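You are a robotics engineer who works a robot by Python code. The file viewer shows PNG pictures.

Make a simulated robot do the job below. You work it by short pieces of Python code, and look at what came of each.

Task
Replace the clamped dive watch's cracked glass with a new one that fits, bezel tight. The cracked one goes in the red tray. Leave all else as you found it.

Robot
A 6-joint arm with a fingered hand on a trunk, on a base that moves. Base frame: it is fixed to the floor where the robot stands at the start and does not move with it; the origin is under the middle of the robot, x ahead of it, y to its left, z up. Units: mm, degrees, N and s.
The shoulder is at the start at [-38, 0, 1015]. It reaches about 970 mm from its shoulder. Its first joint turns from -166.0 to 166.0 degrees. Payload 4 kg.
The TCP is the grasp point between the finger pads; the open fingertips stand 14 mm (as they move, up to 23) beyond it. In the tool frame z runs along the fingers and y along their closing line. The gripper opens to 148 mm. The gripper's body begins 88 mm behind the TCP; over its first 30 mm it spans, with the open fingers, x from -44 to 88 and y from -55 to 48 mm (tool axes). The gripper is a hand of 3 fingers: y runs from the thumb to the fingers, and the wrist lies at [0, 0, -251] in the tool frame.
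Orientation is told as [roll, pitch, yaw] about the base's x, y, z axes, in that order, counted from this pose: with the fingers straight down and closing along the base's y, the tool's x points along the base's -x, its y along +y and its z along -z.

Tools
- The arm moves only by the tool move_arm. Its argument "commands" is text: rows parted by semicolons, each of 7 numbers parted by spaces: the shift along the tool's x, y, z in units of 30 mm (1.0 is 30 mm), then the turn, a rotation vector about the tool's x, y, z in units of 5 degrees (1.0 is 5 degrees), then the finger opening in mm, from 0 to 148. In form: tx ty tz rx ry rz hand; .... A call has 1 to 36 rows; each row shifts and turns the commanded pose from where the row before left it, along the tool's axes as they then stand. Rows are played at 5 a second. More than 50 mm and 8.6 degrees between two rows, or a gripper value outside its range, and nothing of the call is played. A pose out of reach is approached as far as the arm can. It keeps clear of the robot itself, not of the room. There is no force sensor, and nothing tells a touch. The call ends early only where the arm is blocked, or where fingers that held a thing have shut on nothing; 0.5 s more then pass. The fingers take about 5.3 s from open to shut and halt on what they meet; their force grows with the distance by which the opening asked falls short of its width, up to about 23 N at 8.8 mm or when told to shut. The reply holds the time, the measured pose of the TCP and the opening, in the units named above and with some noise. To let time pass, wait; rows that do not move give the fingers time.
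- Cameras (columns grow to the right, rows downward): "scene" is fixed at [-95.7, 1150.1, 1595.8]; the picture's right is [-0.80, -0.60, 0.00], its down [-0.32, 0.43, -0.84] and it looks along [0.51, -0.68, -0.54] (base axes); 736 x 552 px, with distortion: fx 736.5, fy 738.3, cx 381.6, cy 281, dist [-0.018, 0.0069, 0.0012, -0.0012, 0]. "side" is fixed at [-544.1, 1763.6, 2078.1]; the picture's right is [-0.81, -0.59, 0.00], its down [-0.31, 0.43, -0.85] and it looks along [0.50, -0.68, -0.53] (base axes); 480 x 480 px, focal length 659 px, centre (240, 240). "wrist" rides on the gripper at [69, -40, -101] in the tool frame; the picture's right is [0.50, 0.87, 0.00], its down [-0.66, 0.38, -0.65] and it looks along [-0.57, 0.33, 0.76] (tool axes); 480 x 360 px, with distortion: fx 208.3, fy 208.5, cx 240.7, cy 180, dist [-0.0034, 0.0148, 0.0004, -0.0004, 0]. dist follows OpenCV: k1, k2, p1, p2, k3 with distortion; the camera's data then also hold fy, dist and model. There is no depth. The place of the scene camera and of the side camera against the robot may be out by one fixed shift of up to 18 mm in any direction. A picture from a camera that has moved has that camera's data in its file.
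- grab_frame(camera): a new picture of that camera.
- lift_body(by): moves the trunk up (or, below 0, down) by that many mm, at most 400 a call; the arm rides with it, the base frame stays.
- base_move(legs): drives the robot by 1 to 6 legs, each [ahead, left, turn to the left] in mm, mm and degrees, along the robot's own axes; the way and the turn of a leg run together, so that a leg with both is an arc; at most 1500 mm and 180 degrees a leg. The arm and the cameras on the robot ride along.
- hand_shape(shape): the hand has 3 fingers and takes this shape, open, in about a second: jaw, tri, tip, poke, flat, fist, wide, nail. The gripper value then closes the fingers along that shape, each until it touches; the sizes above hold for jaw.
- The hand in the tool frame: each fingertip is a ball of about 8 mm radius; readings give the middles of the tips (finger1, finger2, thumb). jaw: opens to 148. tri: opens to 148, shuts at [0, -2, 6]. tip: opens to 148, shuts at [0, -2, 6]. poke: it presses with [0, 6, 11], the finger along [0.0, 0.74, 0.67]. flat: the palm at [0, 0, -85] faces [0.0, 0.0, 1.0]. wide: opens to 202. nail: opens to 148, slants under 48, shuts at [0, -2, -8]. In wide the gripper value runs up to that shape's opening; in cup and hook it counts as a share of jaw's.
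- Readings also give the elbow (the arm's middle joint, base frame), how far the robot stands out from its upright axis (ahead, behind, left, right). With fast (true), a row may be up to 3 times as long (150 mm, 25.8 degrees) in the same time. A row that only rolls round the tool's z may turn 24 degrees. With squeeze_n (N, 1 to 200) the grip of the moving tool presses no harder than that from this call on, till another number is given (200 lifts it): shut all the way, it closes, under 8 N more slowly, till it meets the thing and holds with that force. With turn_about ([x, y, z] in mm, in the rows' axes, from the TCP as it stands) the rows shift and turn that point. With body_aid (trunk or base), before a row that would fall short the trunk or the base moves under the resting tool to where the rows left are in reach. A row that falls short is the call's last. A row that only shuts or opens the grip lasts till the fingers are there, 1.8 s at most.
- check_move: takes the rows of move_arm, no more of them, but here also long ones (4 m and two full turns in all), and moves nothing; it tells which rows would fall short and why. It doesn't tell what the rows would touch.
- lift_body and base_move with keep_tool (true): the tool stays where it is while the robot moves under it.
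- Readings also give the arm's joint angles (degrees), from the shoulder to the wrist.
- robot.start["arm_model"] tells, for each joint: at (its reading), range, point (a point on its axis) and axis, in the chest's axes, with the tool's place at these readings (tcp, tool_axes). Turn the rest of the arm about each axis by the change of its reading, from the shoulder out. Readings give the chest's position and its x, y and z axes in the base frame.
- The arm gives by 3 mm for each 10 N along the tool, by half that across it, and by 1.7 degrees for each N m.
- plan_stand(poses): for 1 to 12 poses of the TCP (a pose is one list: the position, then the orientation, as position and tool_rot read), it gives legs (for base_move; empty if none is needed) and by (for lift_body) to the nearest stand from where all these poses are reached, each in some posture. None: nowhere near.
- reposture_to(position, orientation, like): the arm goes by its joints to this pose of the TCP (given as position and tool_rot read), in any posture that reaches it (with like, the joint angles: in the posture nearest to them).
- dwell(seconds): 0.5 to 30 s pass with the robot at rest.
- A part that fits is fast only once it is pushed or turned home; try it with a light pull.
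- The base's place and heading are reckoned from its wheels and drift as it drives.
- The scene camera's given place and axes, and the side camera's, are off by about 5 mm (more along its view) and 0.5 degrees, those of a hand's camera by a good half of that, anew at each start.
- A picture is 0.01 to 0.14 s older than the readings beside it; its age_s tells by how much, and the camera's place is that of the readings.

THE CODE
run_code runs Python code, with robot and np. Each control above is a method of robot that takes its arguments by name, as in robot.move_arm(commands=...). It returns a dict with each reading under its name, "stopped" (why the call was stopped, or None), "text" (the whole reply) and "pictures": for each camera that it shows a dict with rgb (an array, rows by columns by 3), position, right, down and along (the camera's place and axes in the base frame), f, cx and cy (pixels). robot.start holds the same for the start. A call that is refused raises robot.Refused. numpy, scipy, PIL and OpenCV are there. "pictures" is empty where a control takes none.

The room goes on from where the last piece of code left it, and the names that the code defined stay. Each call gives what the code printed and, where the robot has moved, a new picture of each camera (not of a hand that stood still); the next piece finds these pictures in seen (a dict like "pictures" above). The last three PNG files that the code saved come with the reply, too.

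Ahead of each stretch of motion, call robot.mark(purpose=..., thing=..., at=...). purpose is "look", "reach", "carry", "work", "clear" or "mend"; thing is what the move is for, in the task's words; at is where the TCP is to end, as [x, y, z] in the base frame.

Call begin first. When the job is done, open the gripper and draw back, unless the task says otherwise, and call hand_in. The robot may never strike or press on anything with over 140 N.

Request:
begin()

```text
The code runs in /workdir/runs/start0.
clock: 0.0
position: [381.8, 84.3, 1055.2]
tool_rot: [0.0, 0.0, -0.1]
grip_width: 147.9
shape: jaw
fingertips: [[70.7, 41.3, 6.0], [-70.9, 40.4, 6.2], [0.1, -82.3, 5.9]]
joint angles: [-13.3, -2.9, 0.0, 100.9, -2.7, 71.3, -76.1]
elbow: [53.0, 2.9, 1379.9]
trunk travel left (down, up): [-165.0, 152.0]
robot x, y, heading: [-2.3, 1.0, 0.0]
stands out: [465.0, 314.0, 348.0, 260.0]
chest position: [-67.4, 1.3, 1020.4]
chest axes: [[0.9816, 0.0, -0.191], [0.0, 1.0, 0.0], [0.191, 0.0, 0.9816]]
at 0 s; pictures: scene, wrist, side
```

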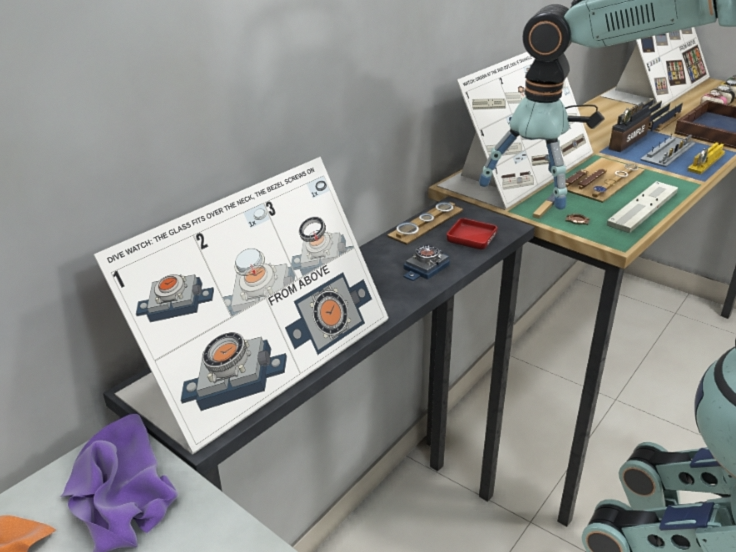

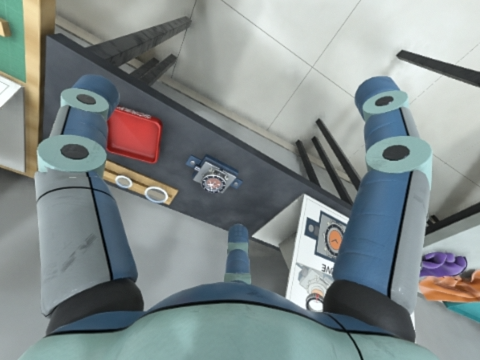

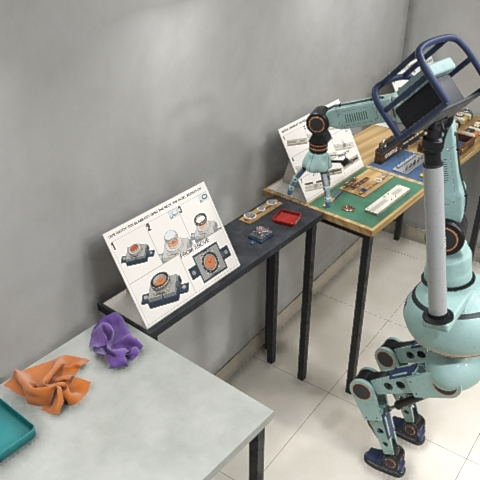

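```python
from PIL import Image
import cv2
print(robot.start.keys())
print(robot.start['arm_model'])
P=robot.start['pictures']
for k,v in P.items():
    print(k,{a:b for a,b in v.items() if a!='rgb'})
def crop(p,box,s,name):
    im=Image.fromarray(p['rgb'] if isinstance(p,dict) else p).crop(box)
    im=im.resize((int(im.width*s),int(im.height*s)),Image.BICUBIC); im.save(name)
crop(P['scene'],(90,150,400,460),3.4,'a.png')
crop(P['scene'],(370,185,520,295),7,'b.png')
crop(P['wrist'],(90,95,270,230),6,'c.png')
```

```text
dict_keys(['stopped', 'text', 'clock', 'position', 'tool_rot', 'grip_width', 'shape', 'fingertips', 'joint angles', 'elbow', 'trunk travel left (down, up)', 'robot x, y, heading', 'stands out', 'chest position', 'chest axes', 'pictures', 'arm_model'])
{'at': [-13.29, -2.9, 0.0, 100.88, -2.66, 71.3, -76.09], 'range': [[-164.0, 164.0], [-84.0, 118.0], [0.0, 0.0], [2.0, 147.0], [-164.0, 164.0], [-115.0, 115.0], [-172.0, 172.0]], 'point': [[30.0, 0.0, -167.5], [30.0, 0.0, 0.0], [24.5, -1.3, 112.2], [48.5, 4.4, 375.8], [160.3, 30.8, 398.1], [386.8, 84.3, 365.5], [400.1, 84.3, 296.8]], 'axis': [[0.0, 0.0, -1.0], [-0.2299, 0.9732, 0.0], [0.0, 0.0, 0.0], [-0.2299, 0.9732, 0.0], [0.9638, 0.2277, -0.1389], [-0.236, 0.9707, -0.0459], [0.1912, 0.0001, -0.9816]], 'slides': [False, False, False, False, False, False, False], 'tcp': [434.7, 84.3, 119.4], 'tool_axes': [[-0.9816, -0.0001, -0.1912], [-0.0001, 1.0, 0.0001], [0.1912, 0.0001, -0.9816]]}
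scene {'position': array([ -95.7, 1150.1, 1595.8]), 'right': array([-0.8, -0.6,  0. ]), 'down': array([-0.3211,  0.4281, -0.8447]), 'along': array([ 0.5069, -0.6758, -0.5352]), 'f': 736.5, 'cx': 381.6, 'cy': 281.0, 'fy': 738.3, 'dist': array([-0.018 ,  0.0069,  0.0012, -0.0012,  0.    ]), 'model': 'radial', 'age_s': 0.102}
wrist {'position': array([ 314.1,   46.5, 1155.8]), 'right': array([-0.5001,  0.8659, -0.0014]), 'down': array([0.6544, 0.379 , 0.6543]), 'along': array([ 0.5672,  0.3263, -0.7562]), 'f': 208.3, 'cx': 240.7, 'cy': 180.0, 'fy': 208.5, 'dist': array([-0.0034,  0.0148,  0.0004, -0.0004,  0.    ]), 'model': 'radial', 'age_s': 0.044}
side {'position': array([-544.1, 1763.6, 2078.1]), 'right': array([-0.8079, -0.5894,  0.    ]), 'down': array([-0.3133,  0.4294, -0.8471]), 'along': array([ 0.4992, -0.6843, -0.5315]), 'f': 659.4, 'cx': 240.0, 'cy': 240.0, 'age_s': 0.084}
at 0 s; pictures: a.png, b.png, c.png
```

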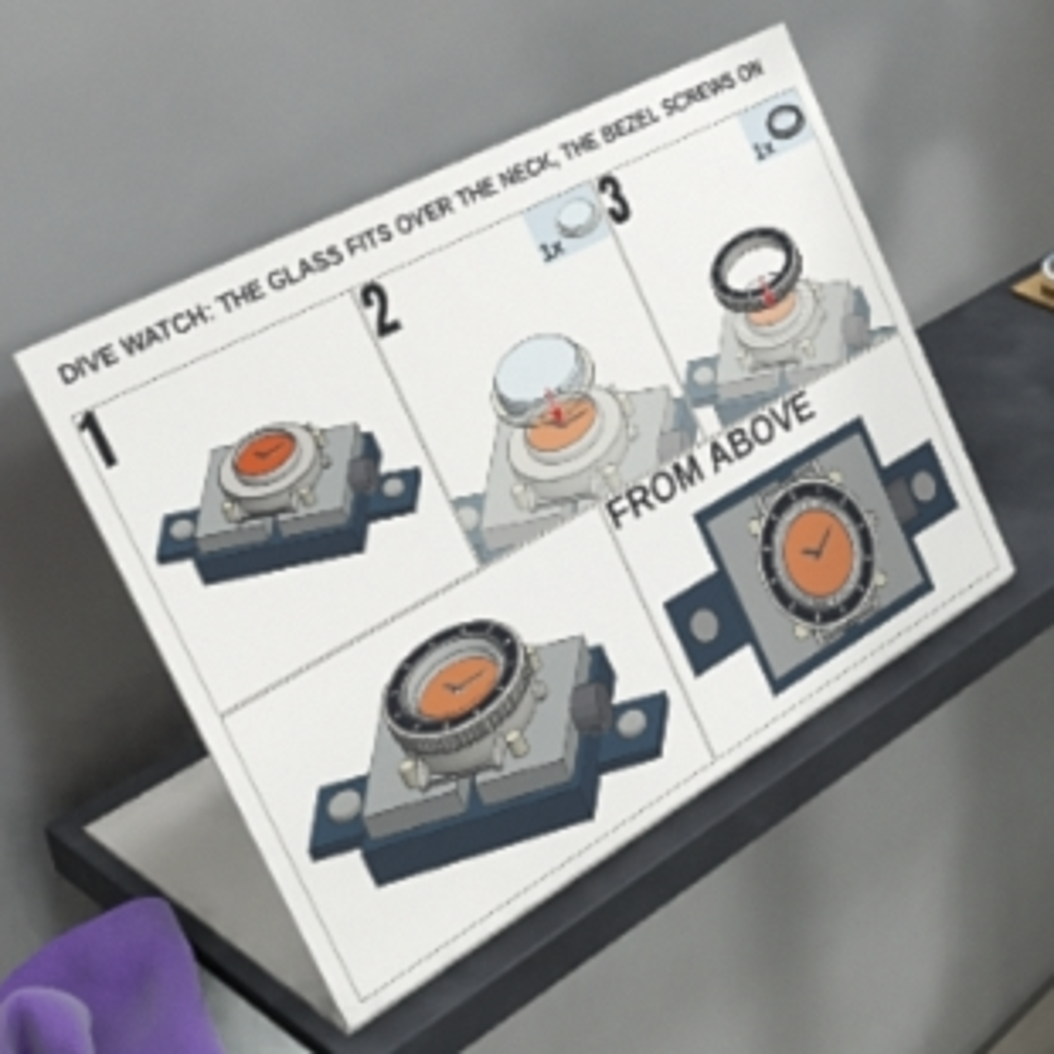

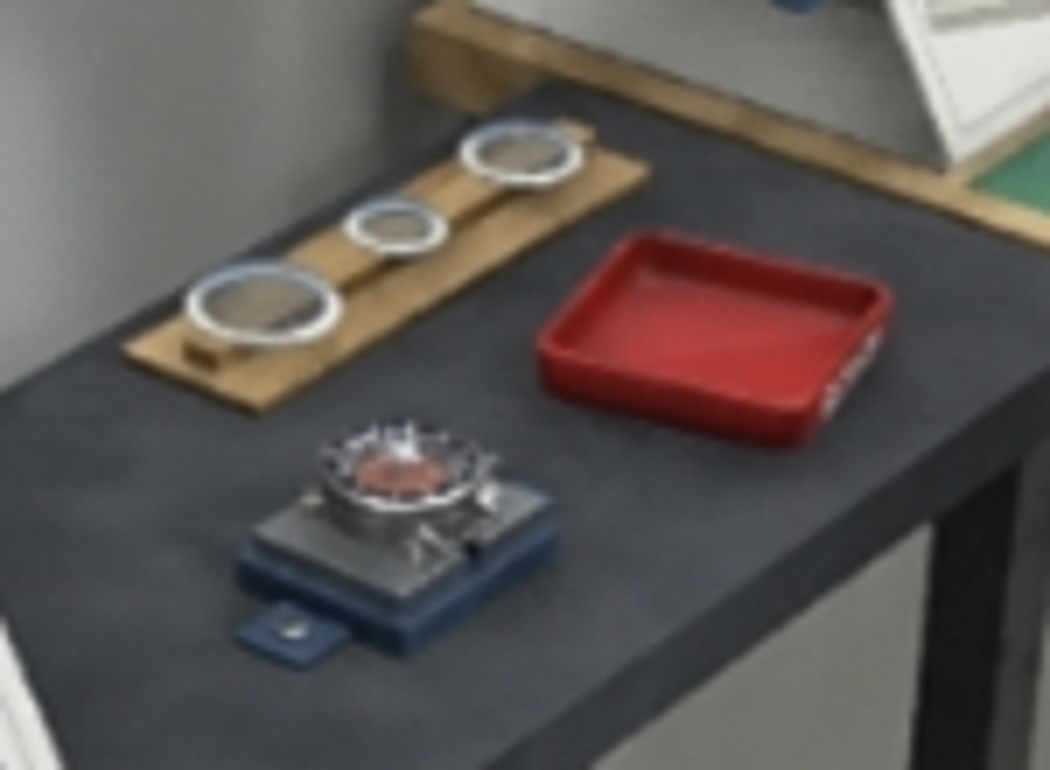

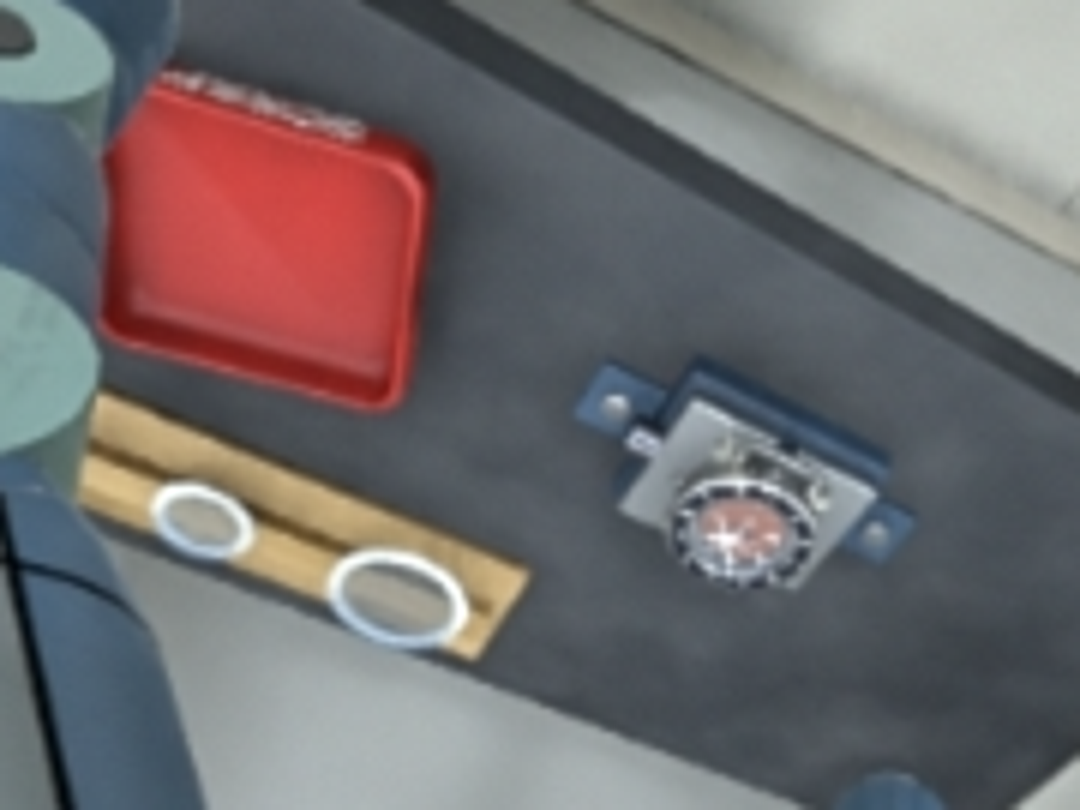

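```python
from scipy.spatial.transform import Rotation as Rot
from scipy.optimize import least_squares
def K(p): return np.array([[p['f'],0,p['cx']],[0,p.get('fy',p['f']),p['cy']],[0,0,1.]])
def Rc(p):
    R=np.array([p['right'],p['down'],p['along']],float)
    u,s,vt=np.linalg.svd(R); return u@vt
def D(p): return np.array(p.get('dist',np.zeros(5)),float)
def ray(p,uv):
    x=cv2.undistortPoints(np.array([[uv]],float),K(p),D(p))[0,0]
    d=Rc(p).T@np.array([x[0],x[1],1]); return np.array(p['position'],float),d/np.linalg.norm(d)
def proj(p,X):
    X=np.atleast_2d(np.array(X,float)); Xc=(X-p['position'])@Rc(p).T
    return cv2.projectPoints(Xc,np.zeros(3),np.zeros(3),K(p),D(p))[0][:,0]
def onz(p,uv,z):
    o,d=ray(p,uv); return o+d*(z-o[2])/d[2]
def tri(obs):
    A=np.zeros((3,3));b=np.zeros(3);rs=[]
    for p,uv in obs:
        o,d=ray(p,uv);M=np.eye(3)-np.outer(d,d);A+=M;b+=M@o;rs.append((o,M))
    X=np.linalg.solve(A,b); return X,[round(float(np.linalg.norm(M@(X-o))),1) for o,M in rs]
def avg(cam,n=6):
    fs=[robot.grab_frame(camera=cam)['pictures'][cam] for i in range(n)]
    p=dict(fs[-1]); p['rgb']=np.mean([f['rgb'].astype(float) for f in fs],0).round().astype(np.uint8)
    for k in ['position','right','down','along']: p[k]=np.mean([f[k] for f in fs],0)
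    return p
S0=avg('scene',8);W0=avg('wrist',8);D0=avg('side',8)
np.set_printoptions(precision=1,suppress=True)
def sb(x,y): return (370+x/7-.5,185+y/7-.5)
def wc(x,y): return (90+x/6-.5,95+y/6-.5)
pts={'watch':((405,467),(742,533)),'bolt':((293,628),(876,535)),'big':((264,303),(398,597)),'small':((396,226),(202,520)),'boardcorner':((260,408),(531,572)),'boardcorner2':((125,350),(475,658)),'vicecorner':((405,598),(877,495))}
for k,(a,b) in pts.items():
    print(k,tri([(S0,sb(*a)),(W0,wc(*b))]))
crop(S0,(370,185,520,295),7,'b.png')
crop(W0,(90,95,270,230),6,'c.png')
crop(D0,(230,185,330,260),10,'a.png')
```

```text
watch (array([556.4, 126.6, 888.2]), [8.6, 8.6])
bolt (array([560.3, 173.2, 859. ]), [8.3, 8.3])
big (array([659.9,  45.7, 867.7]), [10.6, 10.6])
small (array([655.1, -16.5, 869. ]), [10.4, 10.4])
boardcorner (array([635.8,  81.6, 857.8]), [9.7, 9.7])
boardcorner2 (array([687.6,  77.9, 857.4]), [9.9, 9.9])
vicecorner (array([534.1, 159.7, 872.4]), [7.3, 7.3])
at 0 s; pictures: b.png, c.png, a.png
```

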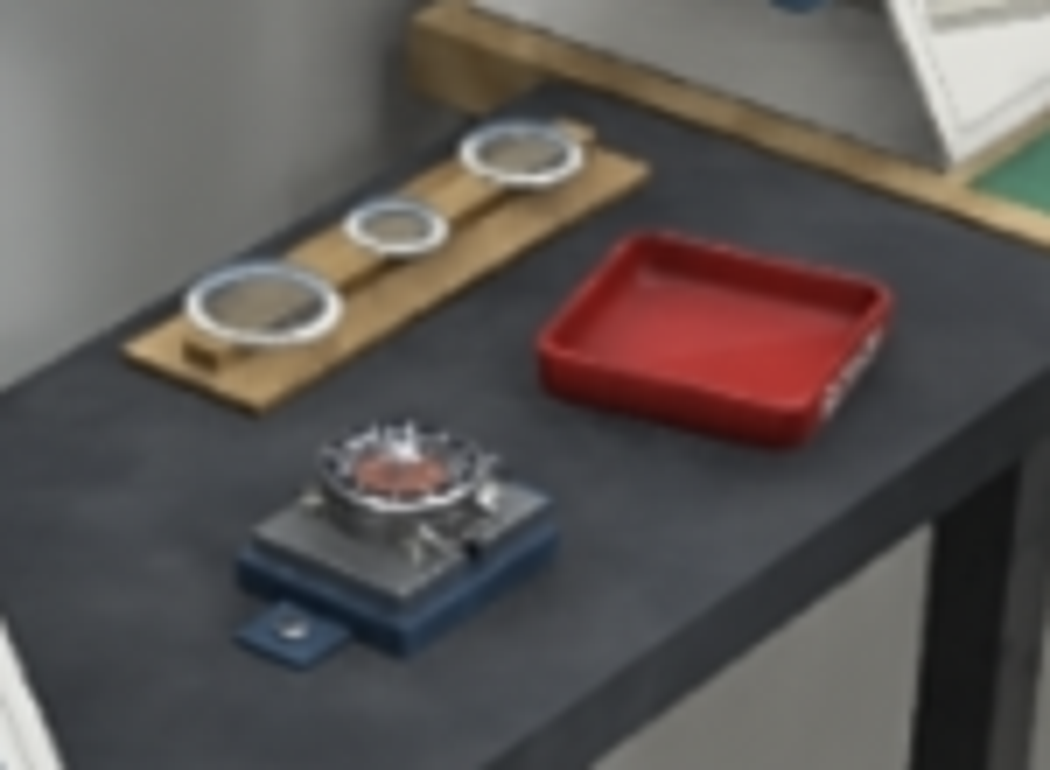

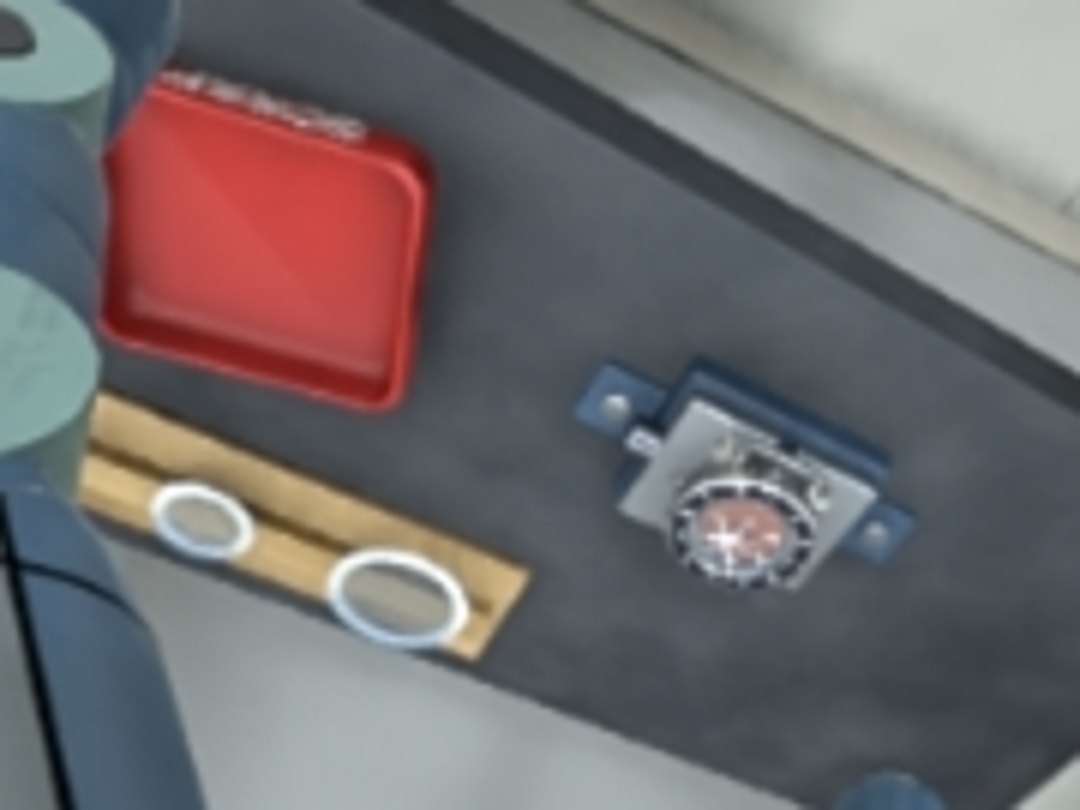

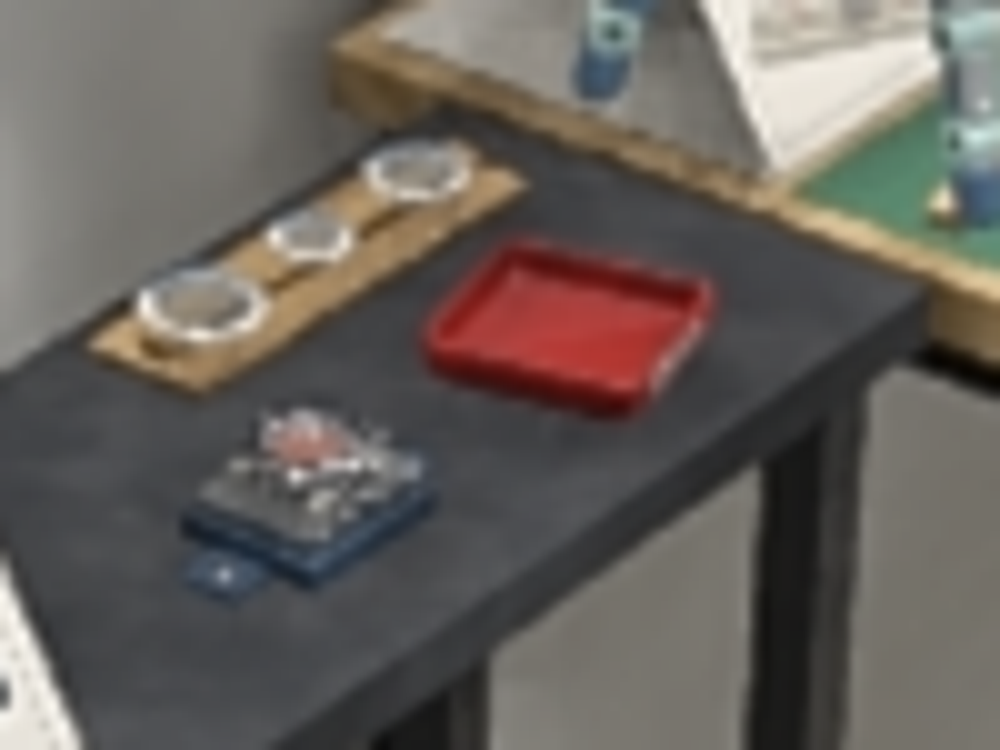

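```python
R0=np.diag([-1.,1,-1])
def toolR(rot): return Rot.from_euler('xyz',rot,degrees=True).as_matrix()@R0
st=robot.start
T=toolR(st['tool_rot']); tips=np.array(st['position'])+np.array(st['fingertips'])@T.T
print(tips, proj(S0,tips), proj(D0,tips), proj(W0,tips))
from PIL import ImageDraw
def show(p,box,s,name,pts=None,curves=None):
    im=Image.fromarray(p['rgb']).crop(box); im=im.resize((int(im.width*s),int(im.height*s)),Image.BICUBIC)
    d=ImageDraw.Draw(im)
    f=lambda uv:((uv[0]+.5-box[0])*s,(uv[1]+.5-box[1])*s)
    if pts is not None:
        for uv in pts:
            x,y=f(uv); d.line((x-6,y,x+6,y),fill='red'); d.line((x,y-6,x,y+6),fill='red')
    for i,c in enumerate(curves or []):
        for uv in c:
            x,y=f(uv); d.ellipse((x-1,y-1,x+1,y+1),fill=['lime','red','yellow','cyan','magenta'][i%5])
    im.save(name)
show(S0,(460,60,620,230),6,'a.png',proj(S0,tips))
show(W0,(0,0,480,360),2.5,'b.png',proj(W0,tips))
for uv in [(388,319),(193,452),(535,228),(447,196),(472,230),(444.4,207)]: print(uv,onz(S0,uv,853))
```

```text
[[ 311.2  125.7 1049.2]
 [ 452.8  124.6 1049. ]
 [ 381.6    2.  1049.3]] [[560.  214.6]
 [484.3 191.6]
 [553.8 178.1]] [[326.4 208.6]
 [288.9 196.1]
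 [326.5 187.9]] [[380.6  97. ]
 [238.9 236.9]
 [ 96.   94.9]]
(388, 319) [524.8 304.2 853. ]
(193, 452) [552.1 720.3 853. ]
(535, 228) [ 472.8 -152.3  853. ]
(447, 196) [ 706.4 -170.7  853. ]
(472, 230) [575.5 -63.8 853. ]
(444.4, 207) [ 680.7 -119.6  853. ]
at 0 s; pictures: a.png, b.png
```

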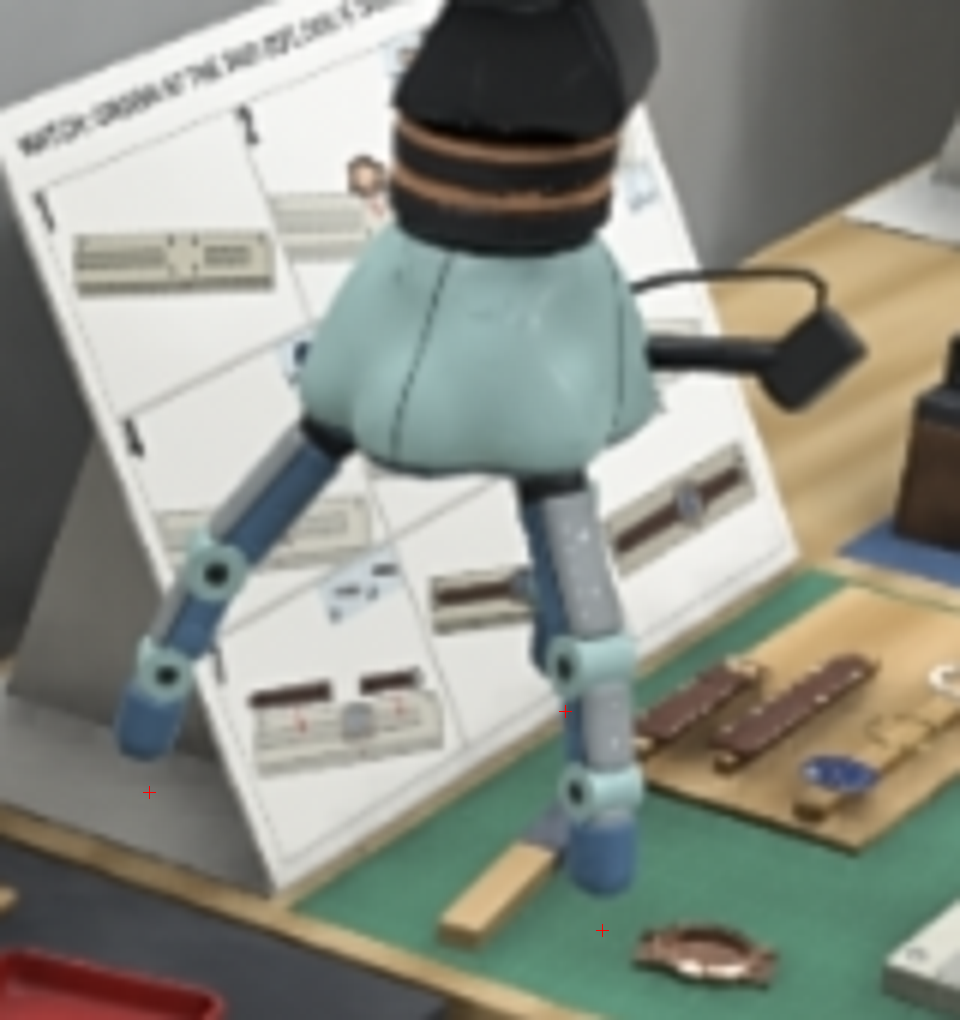

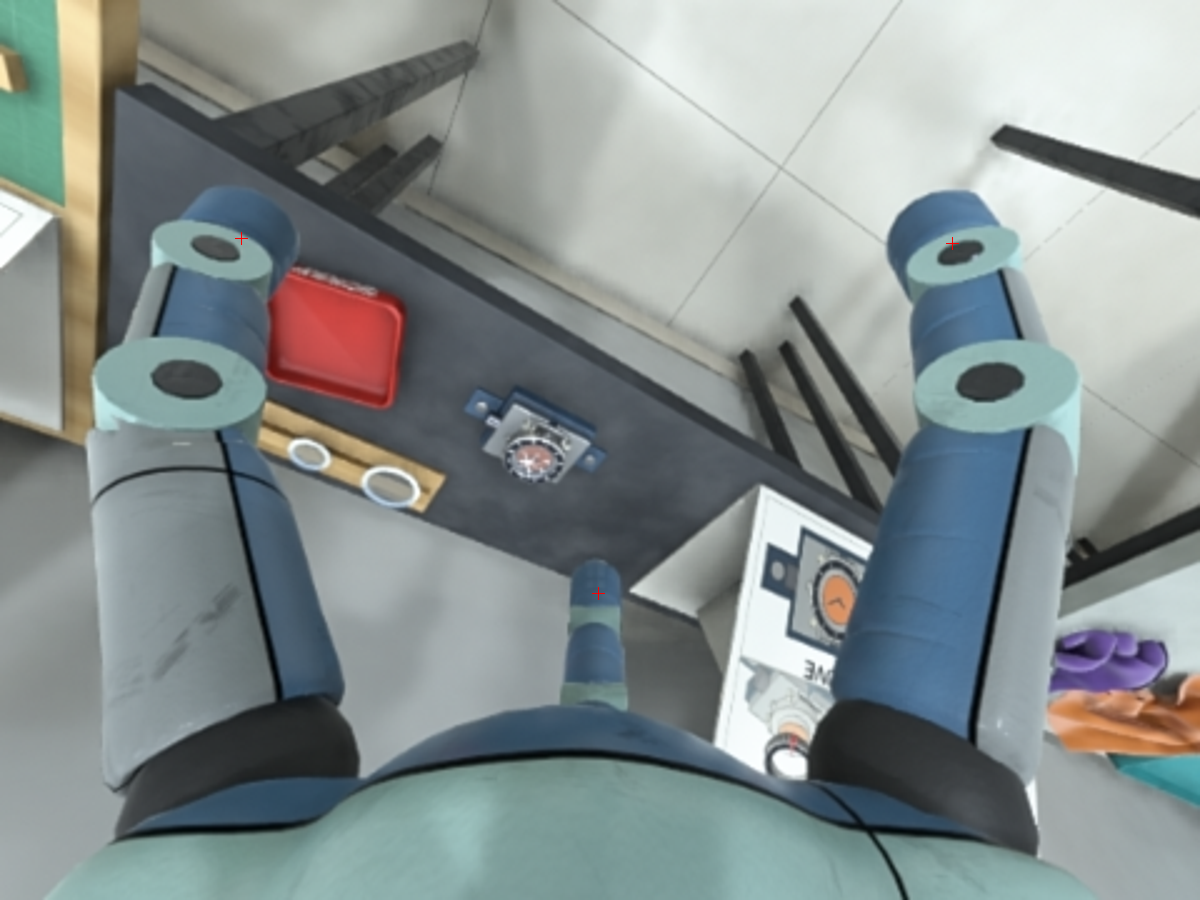

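```python
obsS=[(460+601/6-.5,60+866/6-.5),(460+145/6-.5,60+734/6-.5)]
def fix(p,sh):
    q=dict(p);q['position']=p['position']+sh;return q
def res(sh):
    q=fix(S0,sh); r=list((proj(q,tips[:2])-obsS).ravel())
    return r+list(sh/30)
shS=least_squares(res,np.zeros(3)).x;print(shS,res(shS))
S1=fix(S0,shS)
for k,(a,b) in pts.items():
    print(k,tri([(S1,sb(*a)),(W0,wc(*b))]))
print('card',tri([(S1,(388,319)),(W0,(761/2.5,486/2.5))]), 'tablecorner',tri([(S1,(535,228)),(W0,(116/2.5,88/2.5))]))
print(onz(W0,(630/2.5,594/2.5),840))
```

```text
[ -4.8   4.  -15.8] [np.float64(-0.08814482278489777), np.float64(0.2243115040395196), np.float64(0.09592000156231961), np.float64(-0.20625823590989967), np.float64(-0.16122647113345703), np.float64(0.134661436661592), np.float64(-0.5274818924283262)]
watch (array([558.2, 128.8, 875.5]), [1.6, 1.6])
bolt (array([561.5, 176.3, 846.5]), [1.5, 1.5])
big (array([662.5,  46. , 855.3]), [2.9, 2.9])
small (array([658.5, -17.8, 855.8]), [2.8, 2.8])
boardcorner (array([638.2,  82.5, 845.2]), [2.3, 2.3])
boardcorner2 (array([689.7,  78.9, 845.7]), [2.2, 2.2])
vicecorner (array([535.4, 162.7, 859.6]), [0.7, 0.7])
card (array([514.5, 316.3, 844.5]), [0.5, 0.5]) tablecorner (array([ 466.1, -143.7,  839.8]), [0.2, 0.2])
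[709.6 308.8 840. ]
at 0 s; pictures: none, as the robot has not moved
```

```python
cmd={'p':np.array([381.9,84.5,1055.1]),'yaw':0.0,'g':148.}
log=[]
def rows_for(way):
    p=cmd['p'].copy();yaw=cmd['yaw'];out=[]
    for q,y,g in way:
        q=np.array(q,float);T=toolR([0,0,yaw]);d=T.T@(q-p)/30
        out.append('%.4f %.4f %.4f 0 0 %.4f %.1f'%(d[0],d[1],d[2],-(y-yaw)/5,g));p=q;yaw=y
    return '; '.join(out)
def seg(a,b,n=None,step=40,rot=8.4):
    pa,pb=np.array(a[0],float),np.array(b[0],float)
    if n is None: n=int(max(1,np.ceil(np.linalg.norm(pb-pa)/step-1e-6),np.ceil(abs(b[1]-a[1])/rot-1e-6)))
    return [(pa+(pb-pa)*i/n,a[1]+(b[1]-a[1])*i/n,a[2]+(b[2]-a[2])*i/n) for i in range(1,n+1)]
def cur(): return (cmd['p'].copy(),cmd['yaw'],cmd['g'])
def rep(r):
    print('t',r['clock'],'stop',r['stopped'],'pos',r['position'],'rot',r['tool_rot'],'grip',r['grip_width'],'j',r['joint angles'],'tips',r['fingertips'],'| cmd',cmd['p'],round(cmd['yaw'],1))
def play(way,**kw):
    r=robot.move_arm(commands=rows_for(way),**kw)
    cmd['p']=np.array(way[-1][0],float);cmd['yaw']=way[-1][1];cmd['g']=way[-1][2]
    log.append(r);rep(r);return r
A=((505,112,1005),-80,110);B=((548,126,955),-160,80);C=((558,129,915),-240,66)
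print(robot.check_move(commands=rows_for([A,B,C,((558,129,875),-240,66)]))['text'])
robot.mark(purpose='reach',thing='bezel',at=[558,129,880])
r=play(seg(cur(),A)); W1=avg('wrist',5)
print(r['text'])
show(W1,(0,0,480,360),2.5,'a.png')
```

```text
every row is in reach
fingertips at the last pose, as now bent (base frame): [[558.0, 47.0, 869.0], [487.0, 170.0, 869.0], [629.0, 170.0, 869.0]]
t 2.5 stop None pos [501.4, 112.4, 1004.2] rot [-0.1, 0.3, -80.4] grip 107.6 j [-13.0, 17.8, 0.0, 79.6, -2.3, 72.0, 3.8] tips [[54.1, 31.1, 5.8], [-54.7, 30.4, 5.7], [-0.2, -63.0, 5.1]] | cmd [ 505.  112. 1005.] -80.0
clock: 2.5
position: [501.4, 112.4, 1004.2]
tool_rot: [-0.1, 0.3, -80.4]
grip_width: 107.6
shape: jaw
fingertips: [[54.1, 31.1, 5.8], [-54.7, 30.4, 5.7], [-0.2, -63.0, 5.1]]
joint angles: [-13.0, 17.8, 0.0, 79.6, -2.3, 72.0, 3.8]
elbow: [174.7, 33.0, 1325.8]
joints allow a turn about the tool's z of: [160.0, -170.0]
trunk travel left (down, up): [-165.0, 152.0]
robot x, y, heading: [-2.3, 1.0, 0.0]
stands out: [562.0, 314.0, 348.0, 260.0]
chest position: [-67.5, 1.2, 1020.4]
chest axes: [[0.9816, 0.0, -0.1909], [0.0, 1.0, 0.0001], [0.1909, -0.0001, 0.9816]]
at 2 s; pictures: scene, wrist, side, a.png
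```

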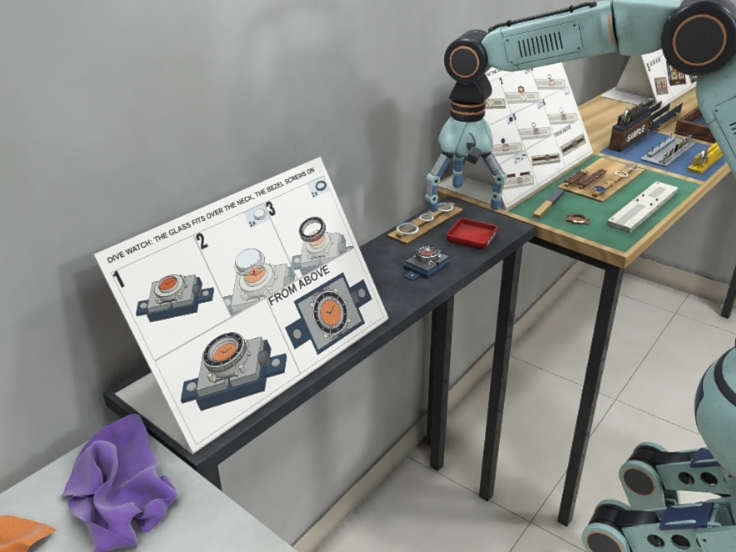

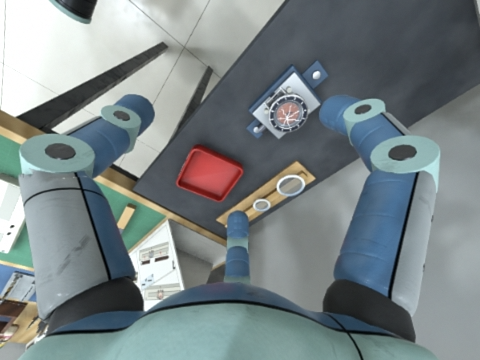

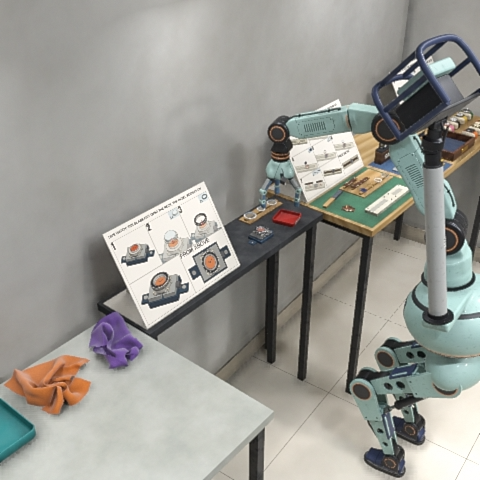

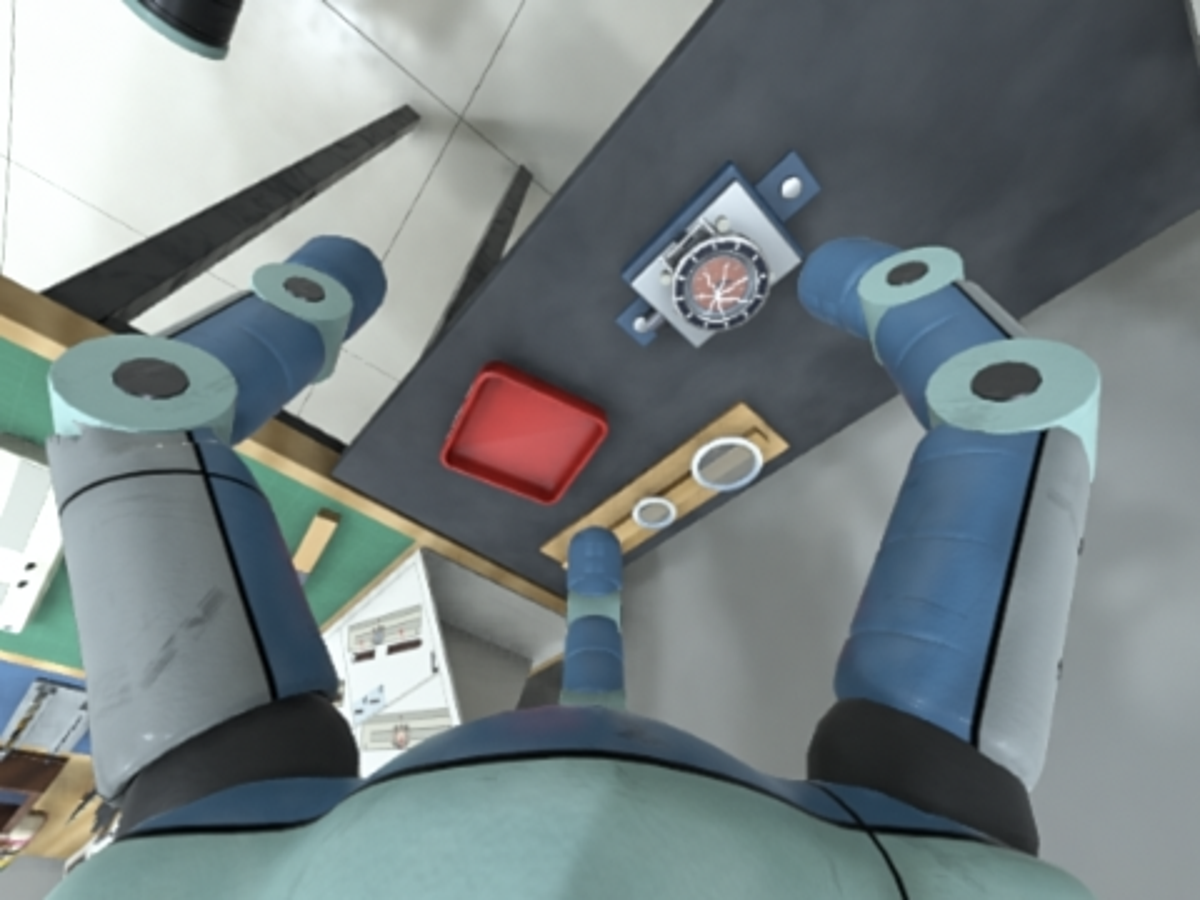

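```python
g=robot.grab_frame(camera='wrist');print(g['text']);print(g.keys())
print(W1['position'],r['pictures']['wrist']['position'])
r=play(seg(cur(),B)); W2=avg('wrist',5);S2=avg('scene',4)
show(W2,(0,0,480,360),2.5,'a.png')
```

```text
taken
dict_keys(['stopped', 'text', 'taken', 'pictures'])
Traceback (most recent call last):
  File "code6", line 3, in <module>
    print(W1['position'],r['pictures']['wrist']['position'])
                         ~~~~~~~~~~~~~^^^^^^^^^
KeyError: 'wrist'
at 2 s; pictures: none, as the robot has not moved
```

```python
print(W1['position'],seen['wrist']['position'])
def tcp_from(p):
    Rt=np.array([[0.5,0.866,0],[-0.6553,0.3783,-0.6538],[-0.5662,0.3269,0.7567]])
    T=Rc(p).T@Rt
    return p['position']-T@np.array([69,-40,-101.]), Rot.from_matrix(T@R0).as_euler('xyz',degrees=True)
print(tcp_from(W0),tcp_from(W1))
r=play(seg(cur(),B)); W2=avg('wrist',5);S2=avg('scene',4)
print(tcp_from(W2))
show(W2,(0,0,480,360),2.5,'a.png')
```

```text
[ 453.2  173.6 1104.5] [ 453.2  173.6 1104.5]
(array([ 383.2,   86.4, 1054.9]), array([-0.1, -0.1,  0. ])) (array([ 503.9,  112.5, 1003.2]), array([ -0.1,   0.2, -80.4]))
t 5.0 stop None pos [548.0, 126.4, 956.2] rot [-0.1, -0.2, -160.0] grip 79.7 j [-13.1, 27.5, 0.0, 71.3, -2.5, 70.6, 83.9] tips [[41.3, 23.7, 4.8], [-41.0, 24.4, 5.0], [0.2, -48.1, 6.2]] | cmd [548. 126. 955.] -160.0
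(array([547.7, 126.6, 953.8]), array([  -0.1,   -0.1, -160.1]))
at 5 s; pictures: scene, wrist, side, a.png
```

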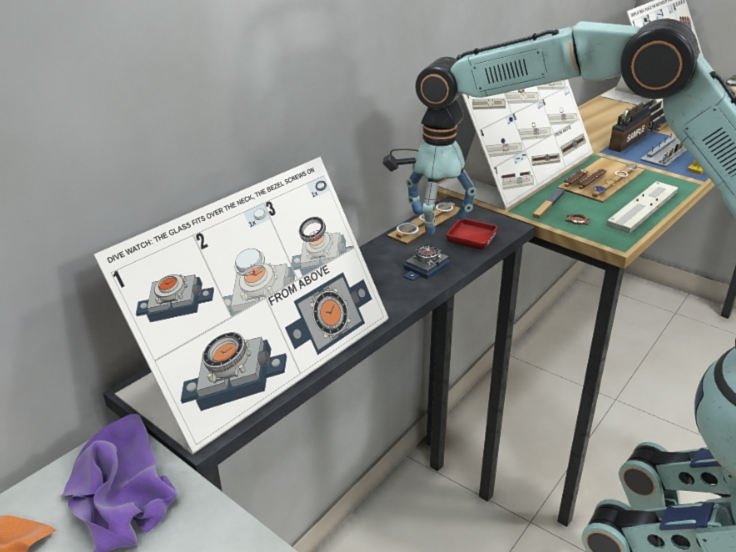

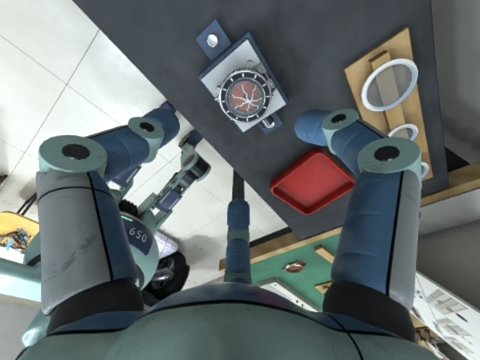

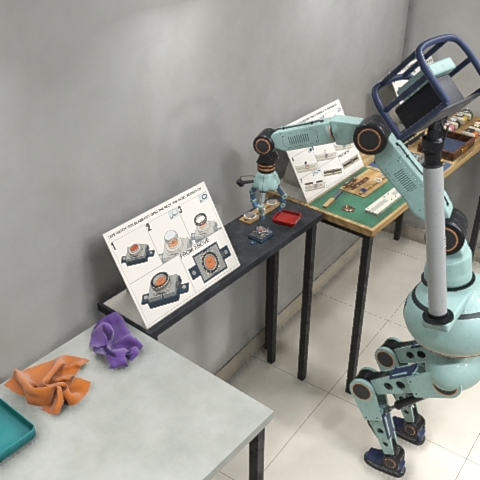

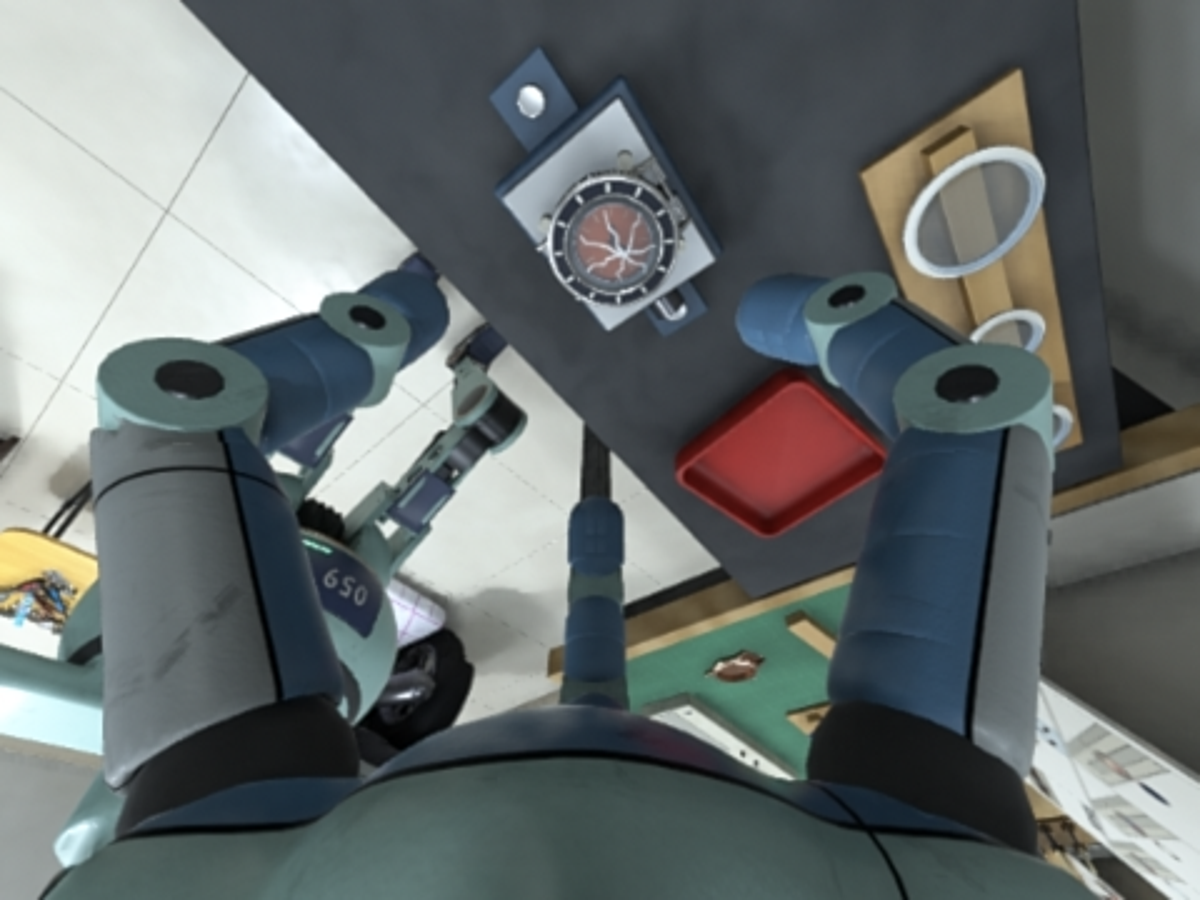

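```python
print(tri([(W0,wc(742,533)),(W1,(721/2.5-.5,283/2.5-.5)),(W2,(612/2.5-.5,240/2.5-.5))]))
r=play(seg(cur(),C)); W3=avg('wrist',5);S3=avg('scene',4)
print(tcp_from(W3))
show(W3,(160,50,320,210),6,'a.png')
show(W2,(180,10,310,140),7,'b.png')
show(W1,(235,50,335,150),9,'c.png')
```

```text
(array([560.9, 133.2, 866.6]), [3.4, 1.4, 3.6])
t 7.5 stop None pos [557.3, 129.2, 915.9] rot [0.3, -0.1, 120.0] grip 66.8 j [-13.1, 31.0, 0.0, 71.6, -2.7, 66.8, 164.0] tips [[34.5, 19.7, 5.2], [-35.2, 20.2, 6.2], [0.0, -40.8, 5.8]] | cmd [558. 129. 915.] -240.0
(array([557.3, 130.9, 915.1]), array([  0.1,  -0.1, 119.9]))
at 8 s; pictures: scene, wrist, side, a.png, b.png, c.png
```

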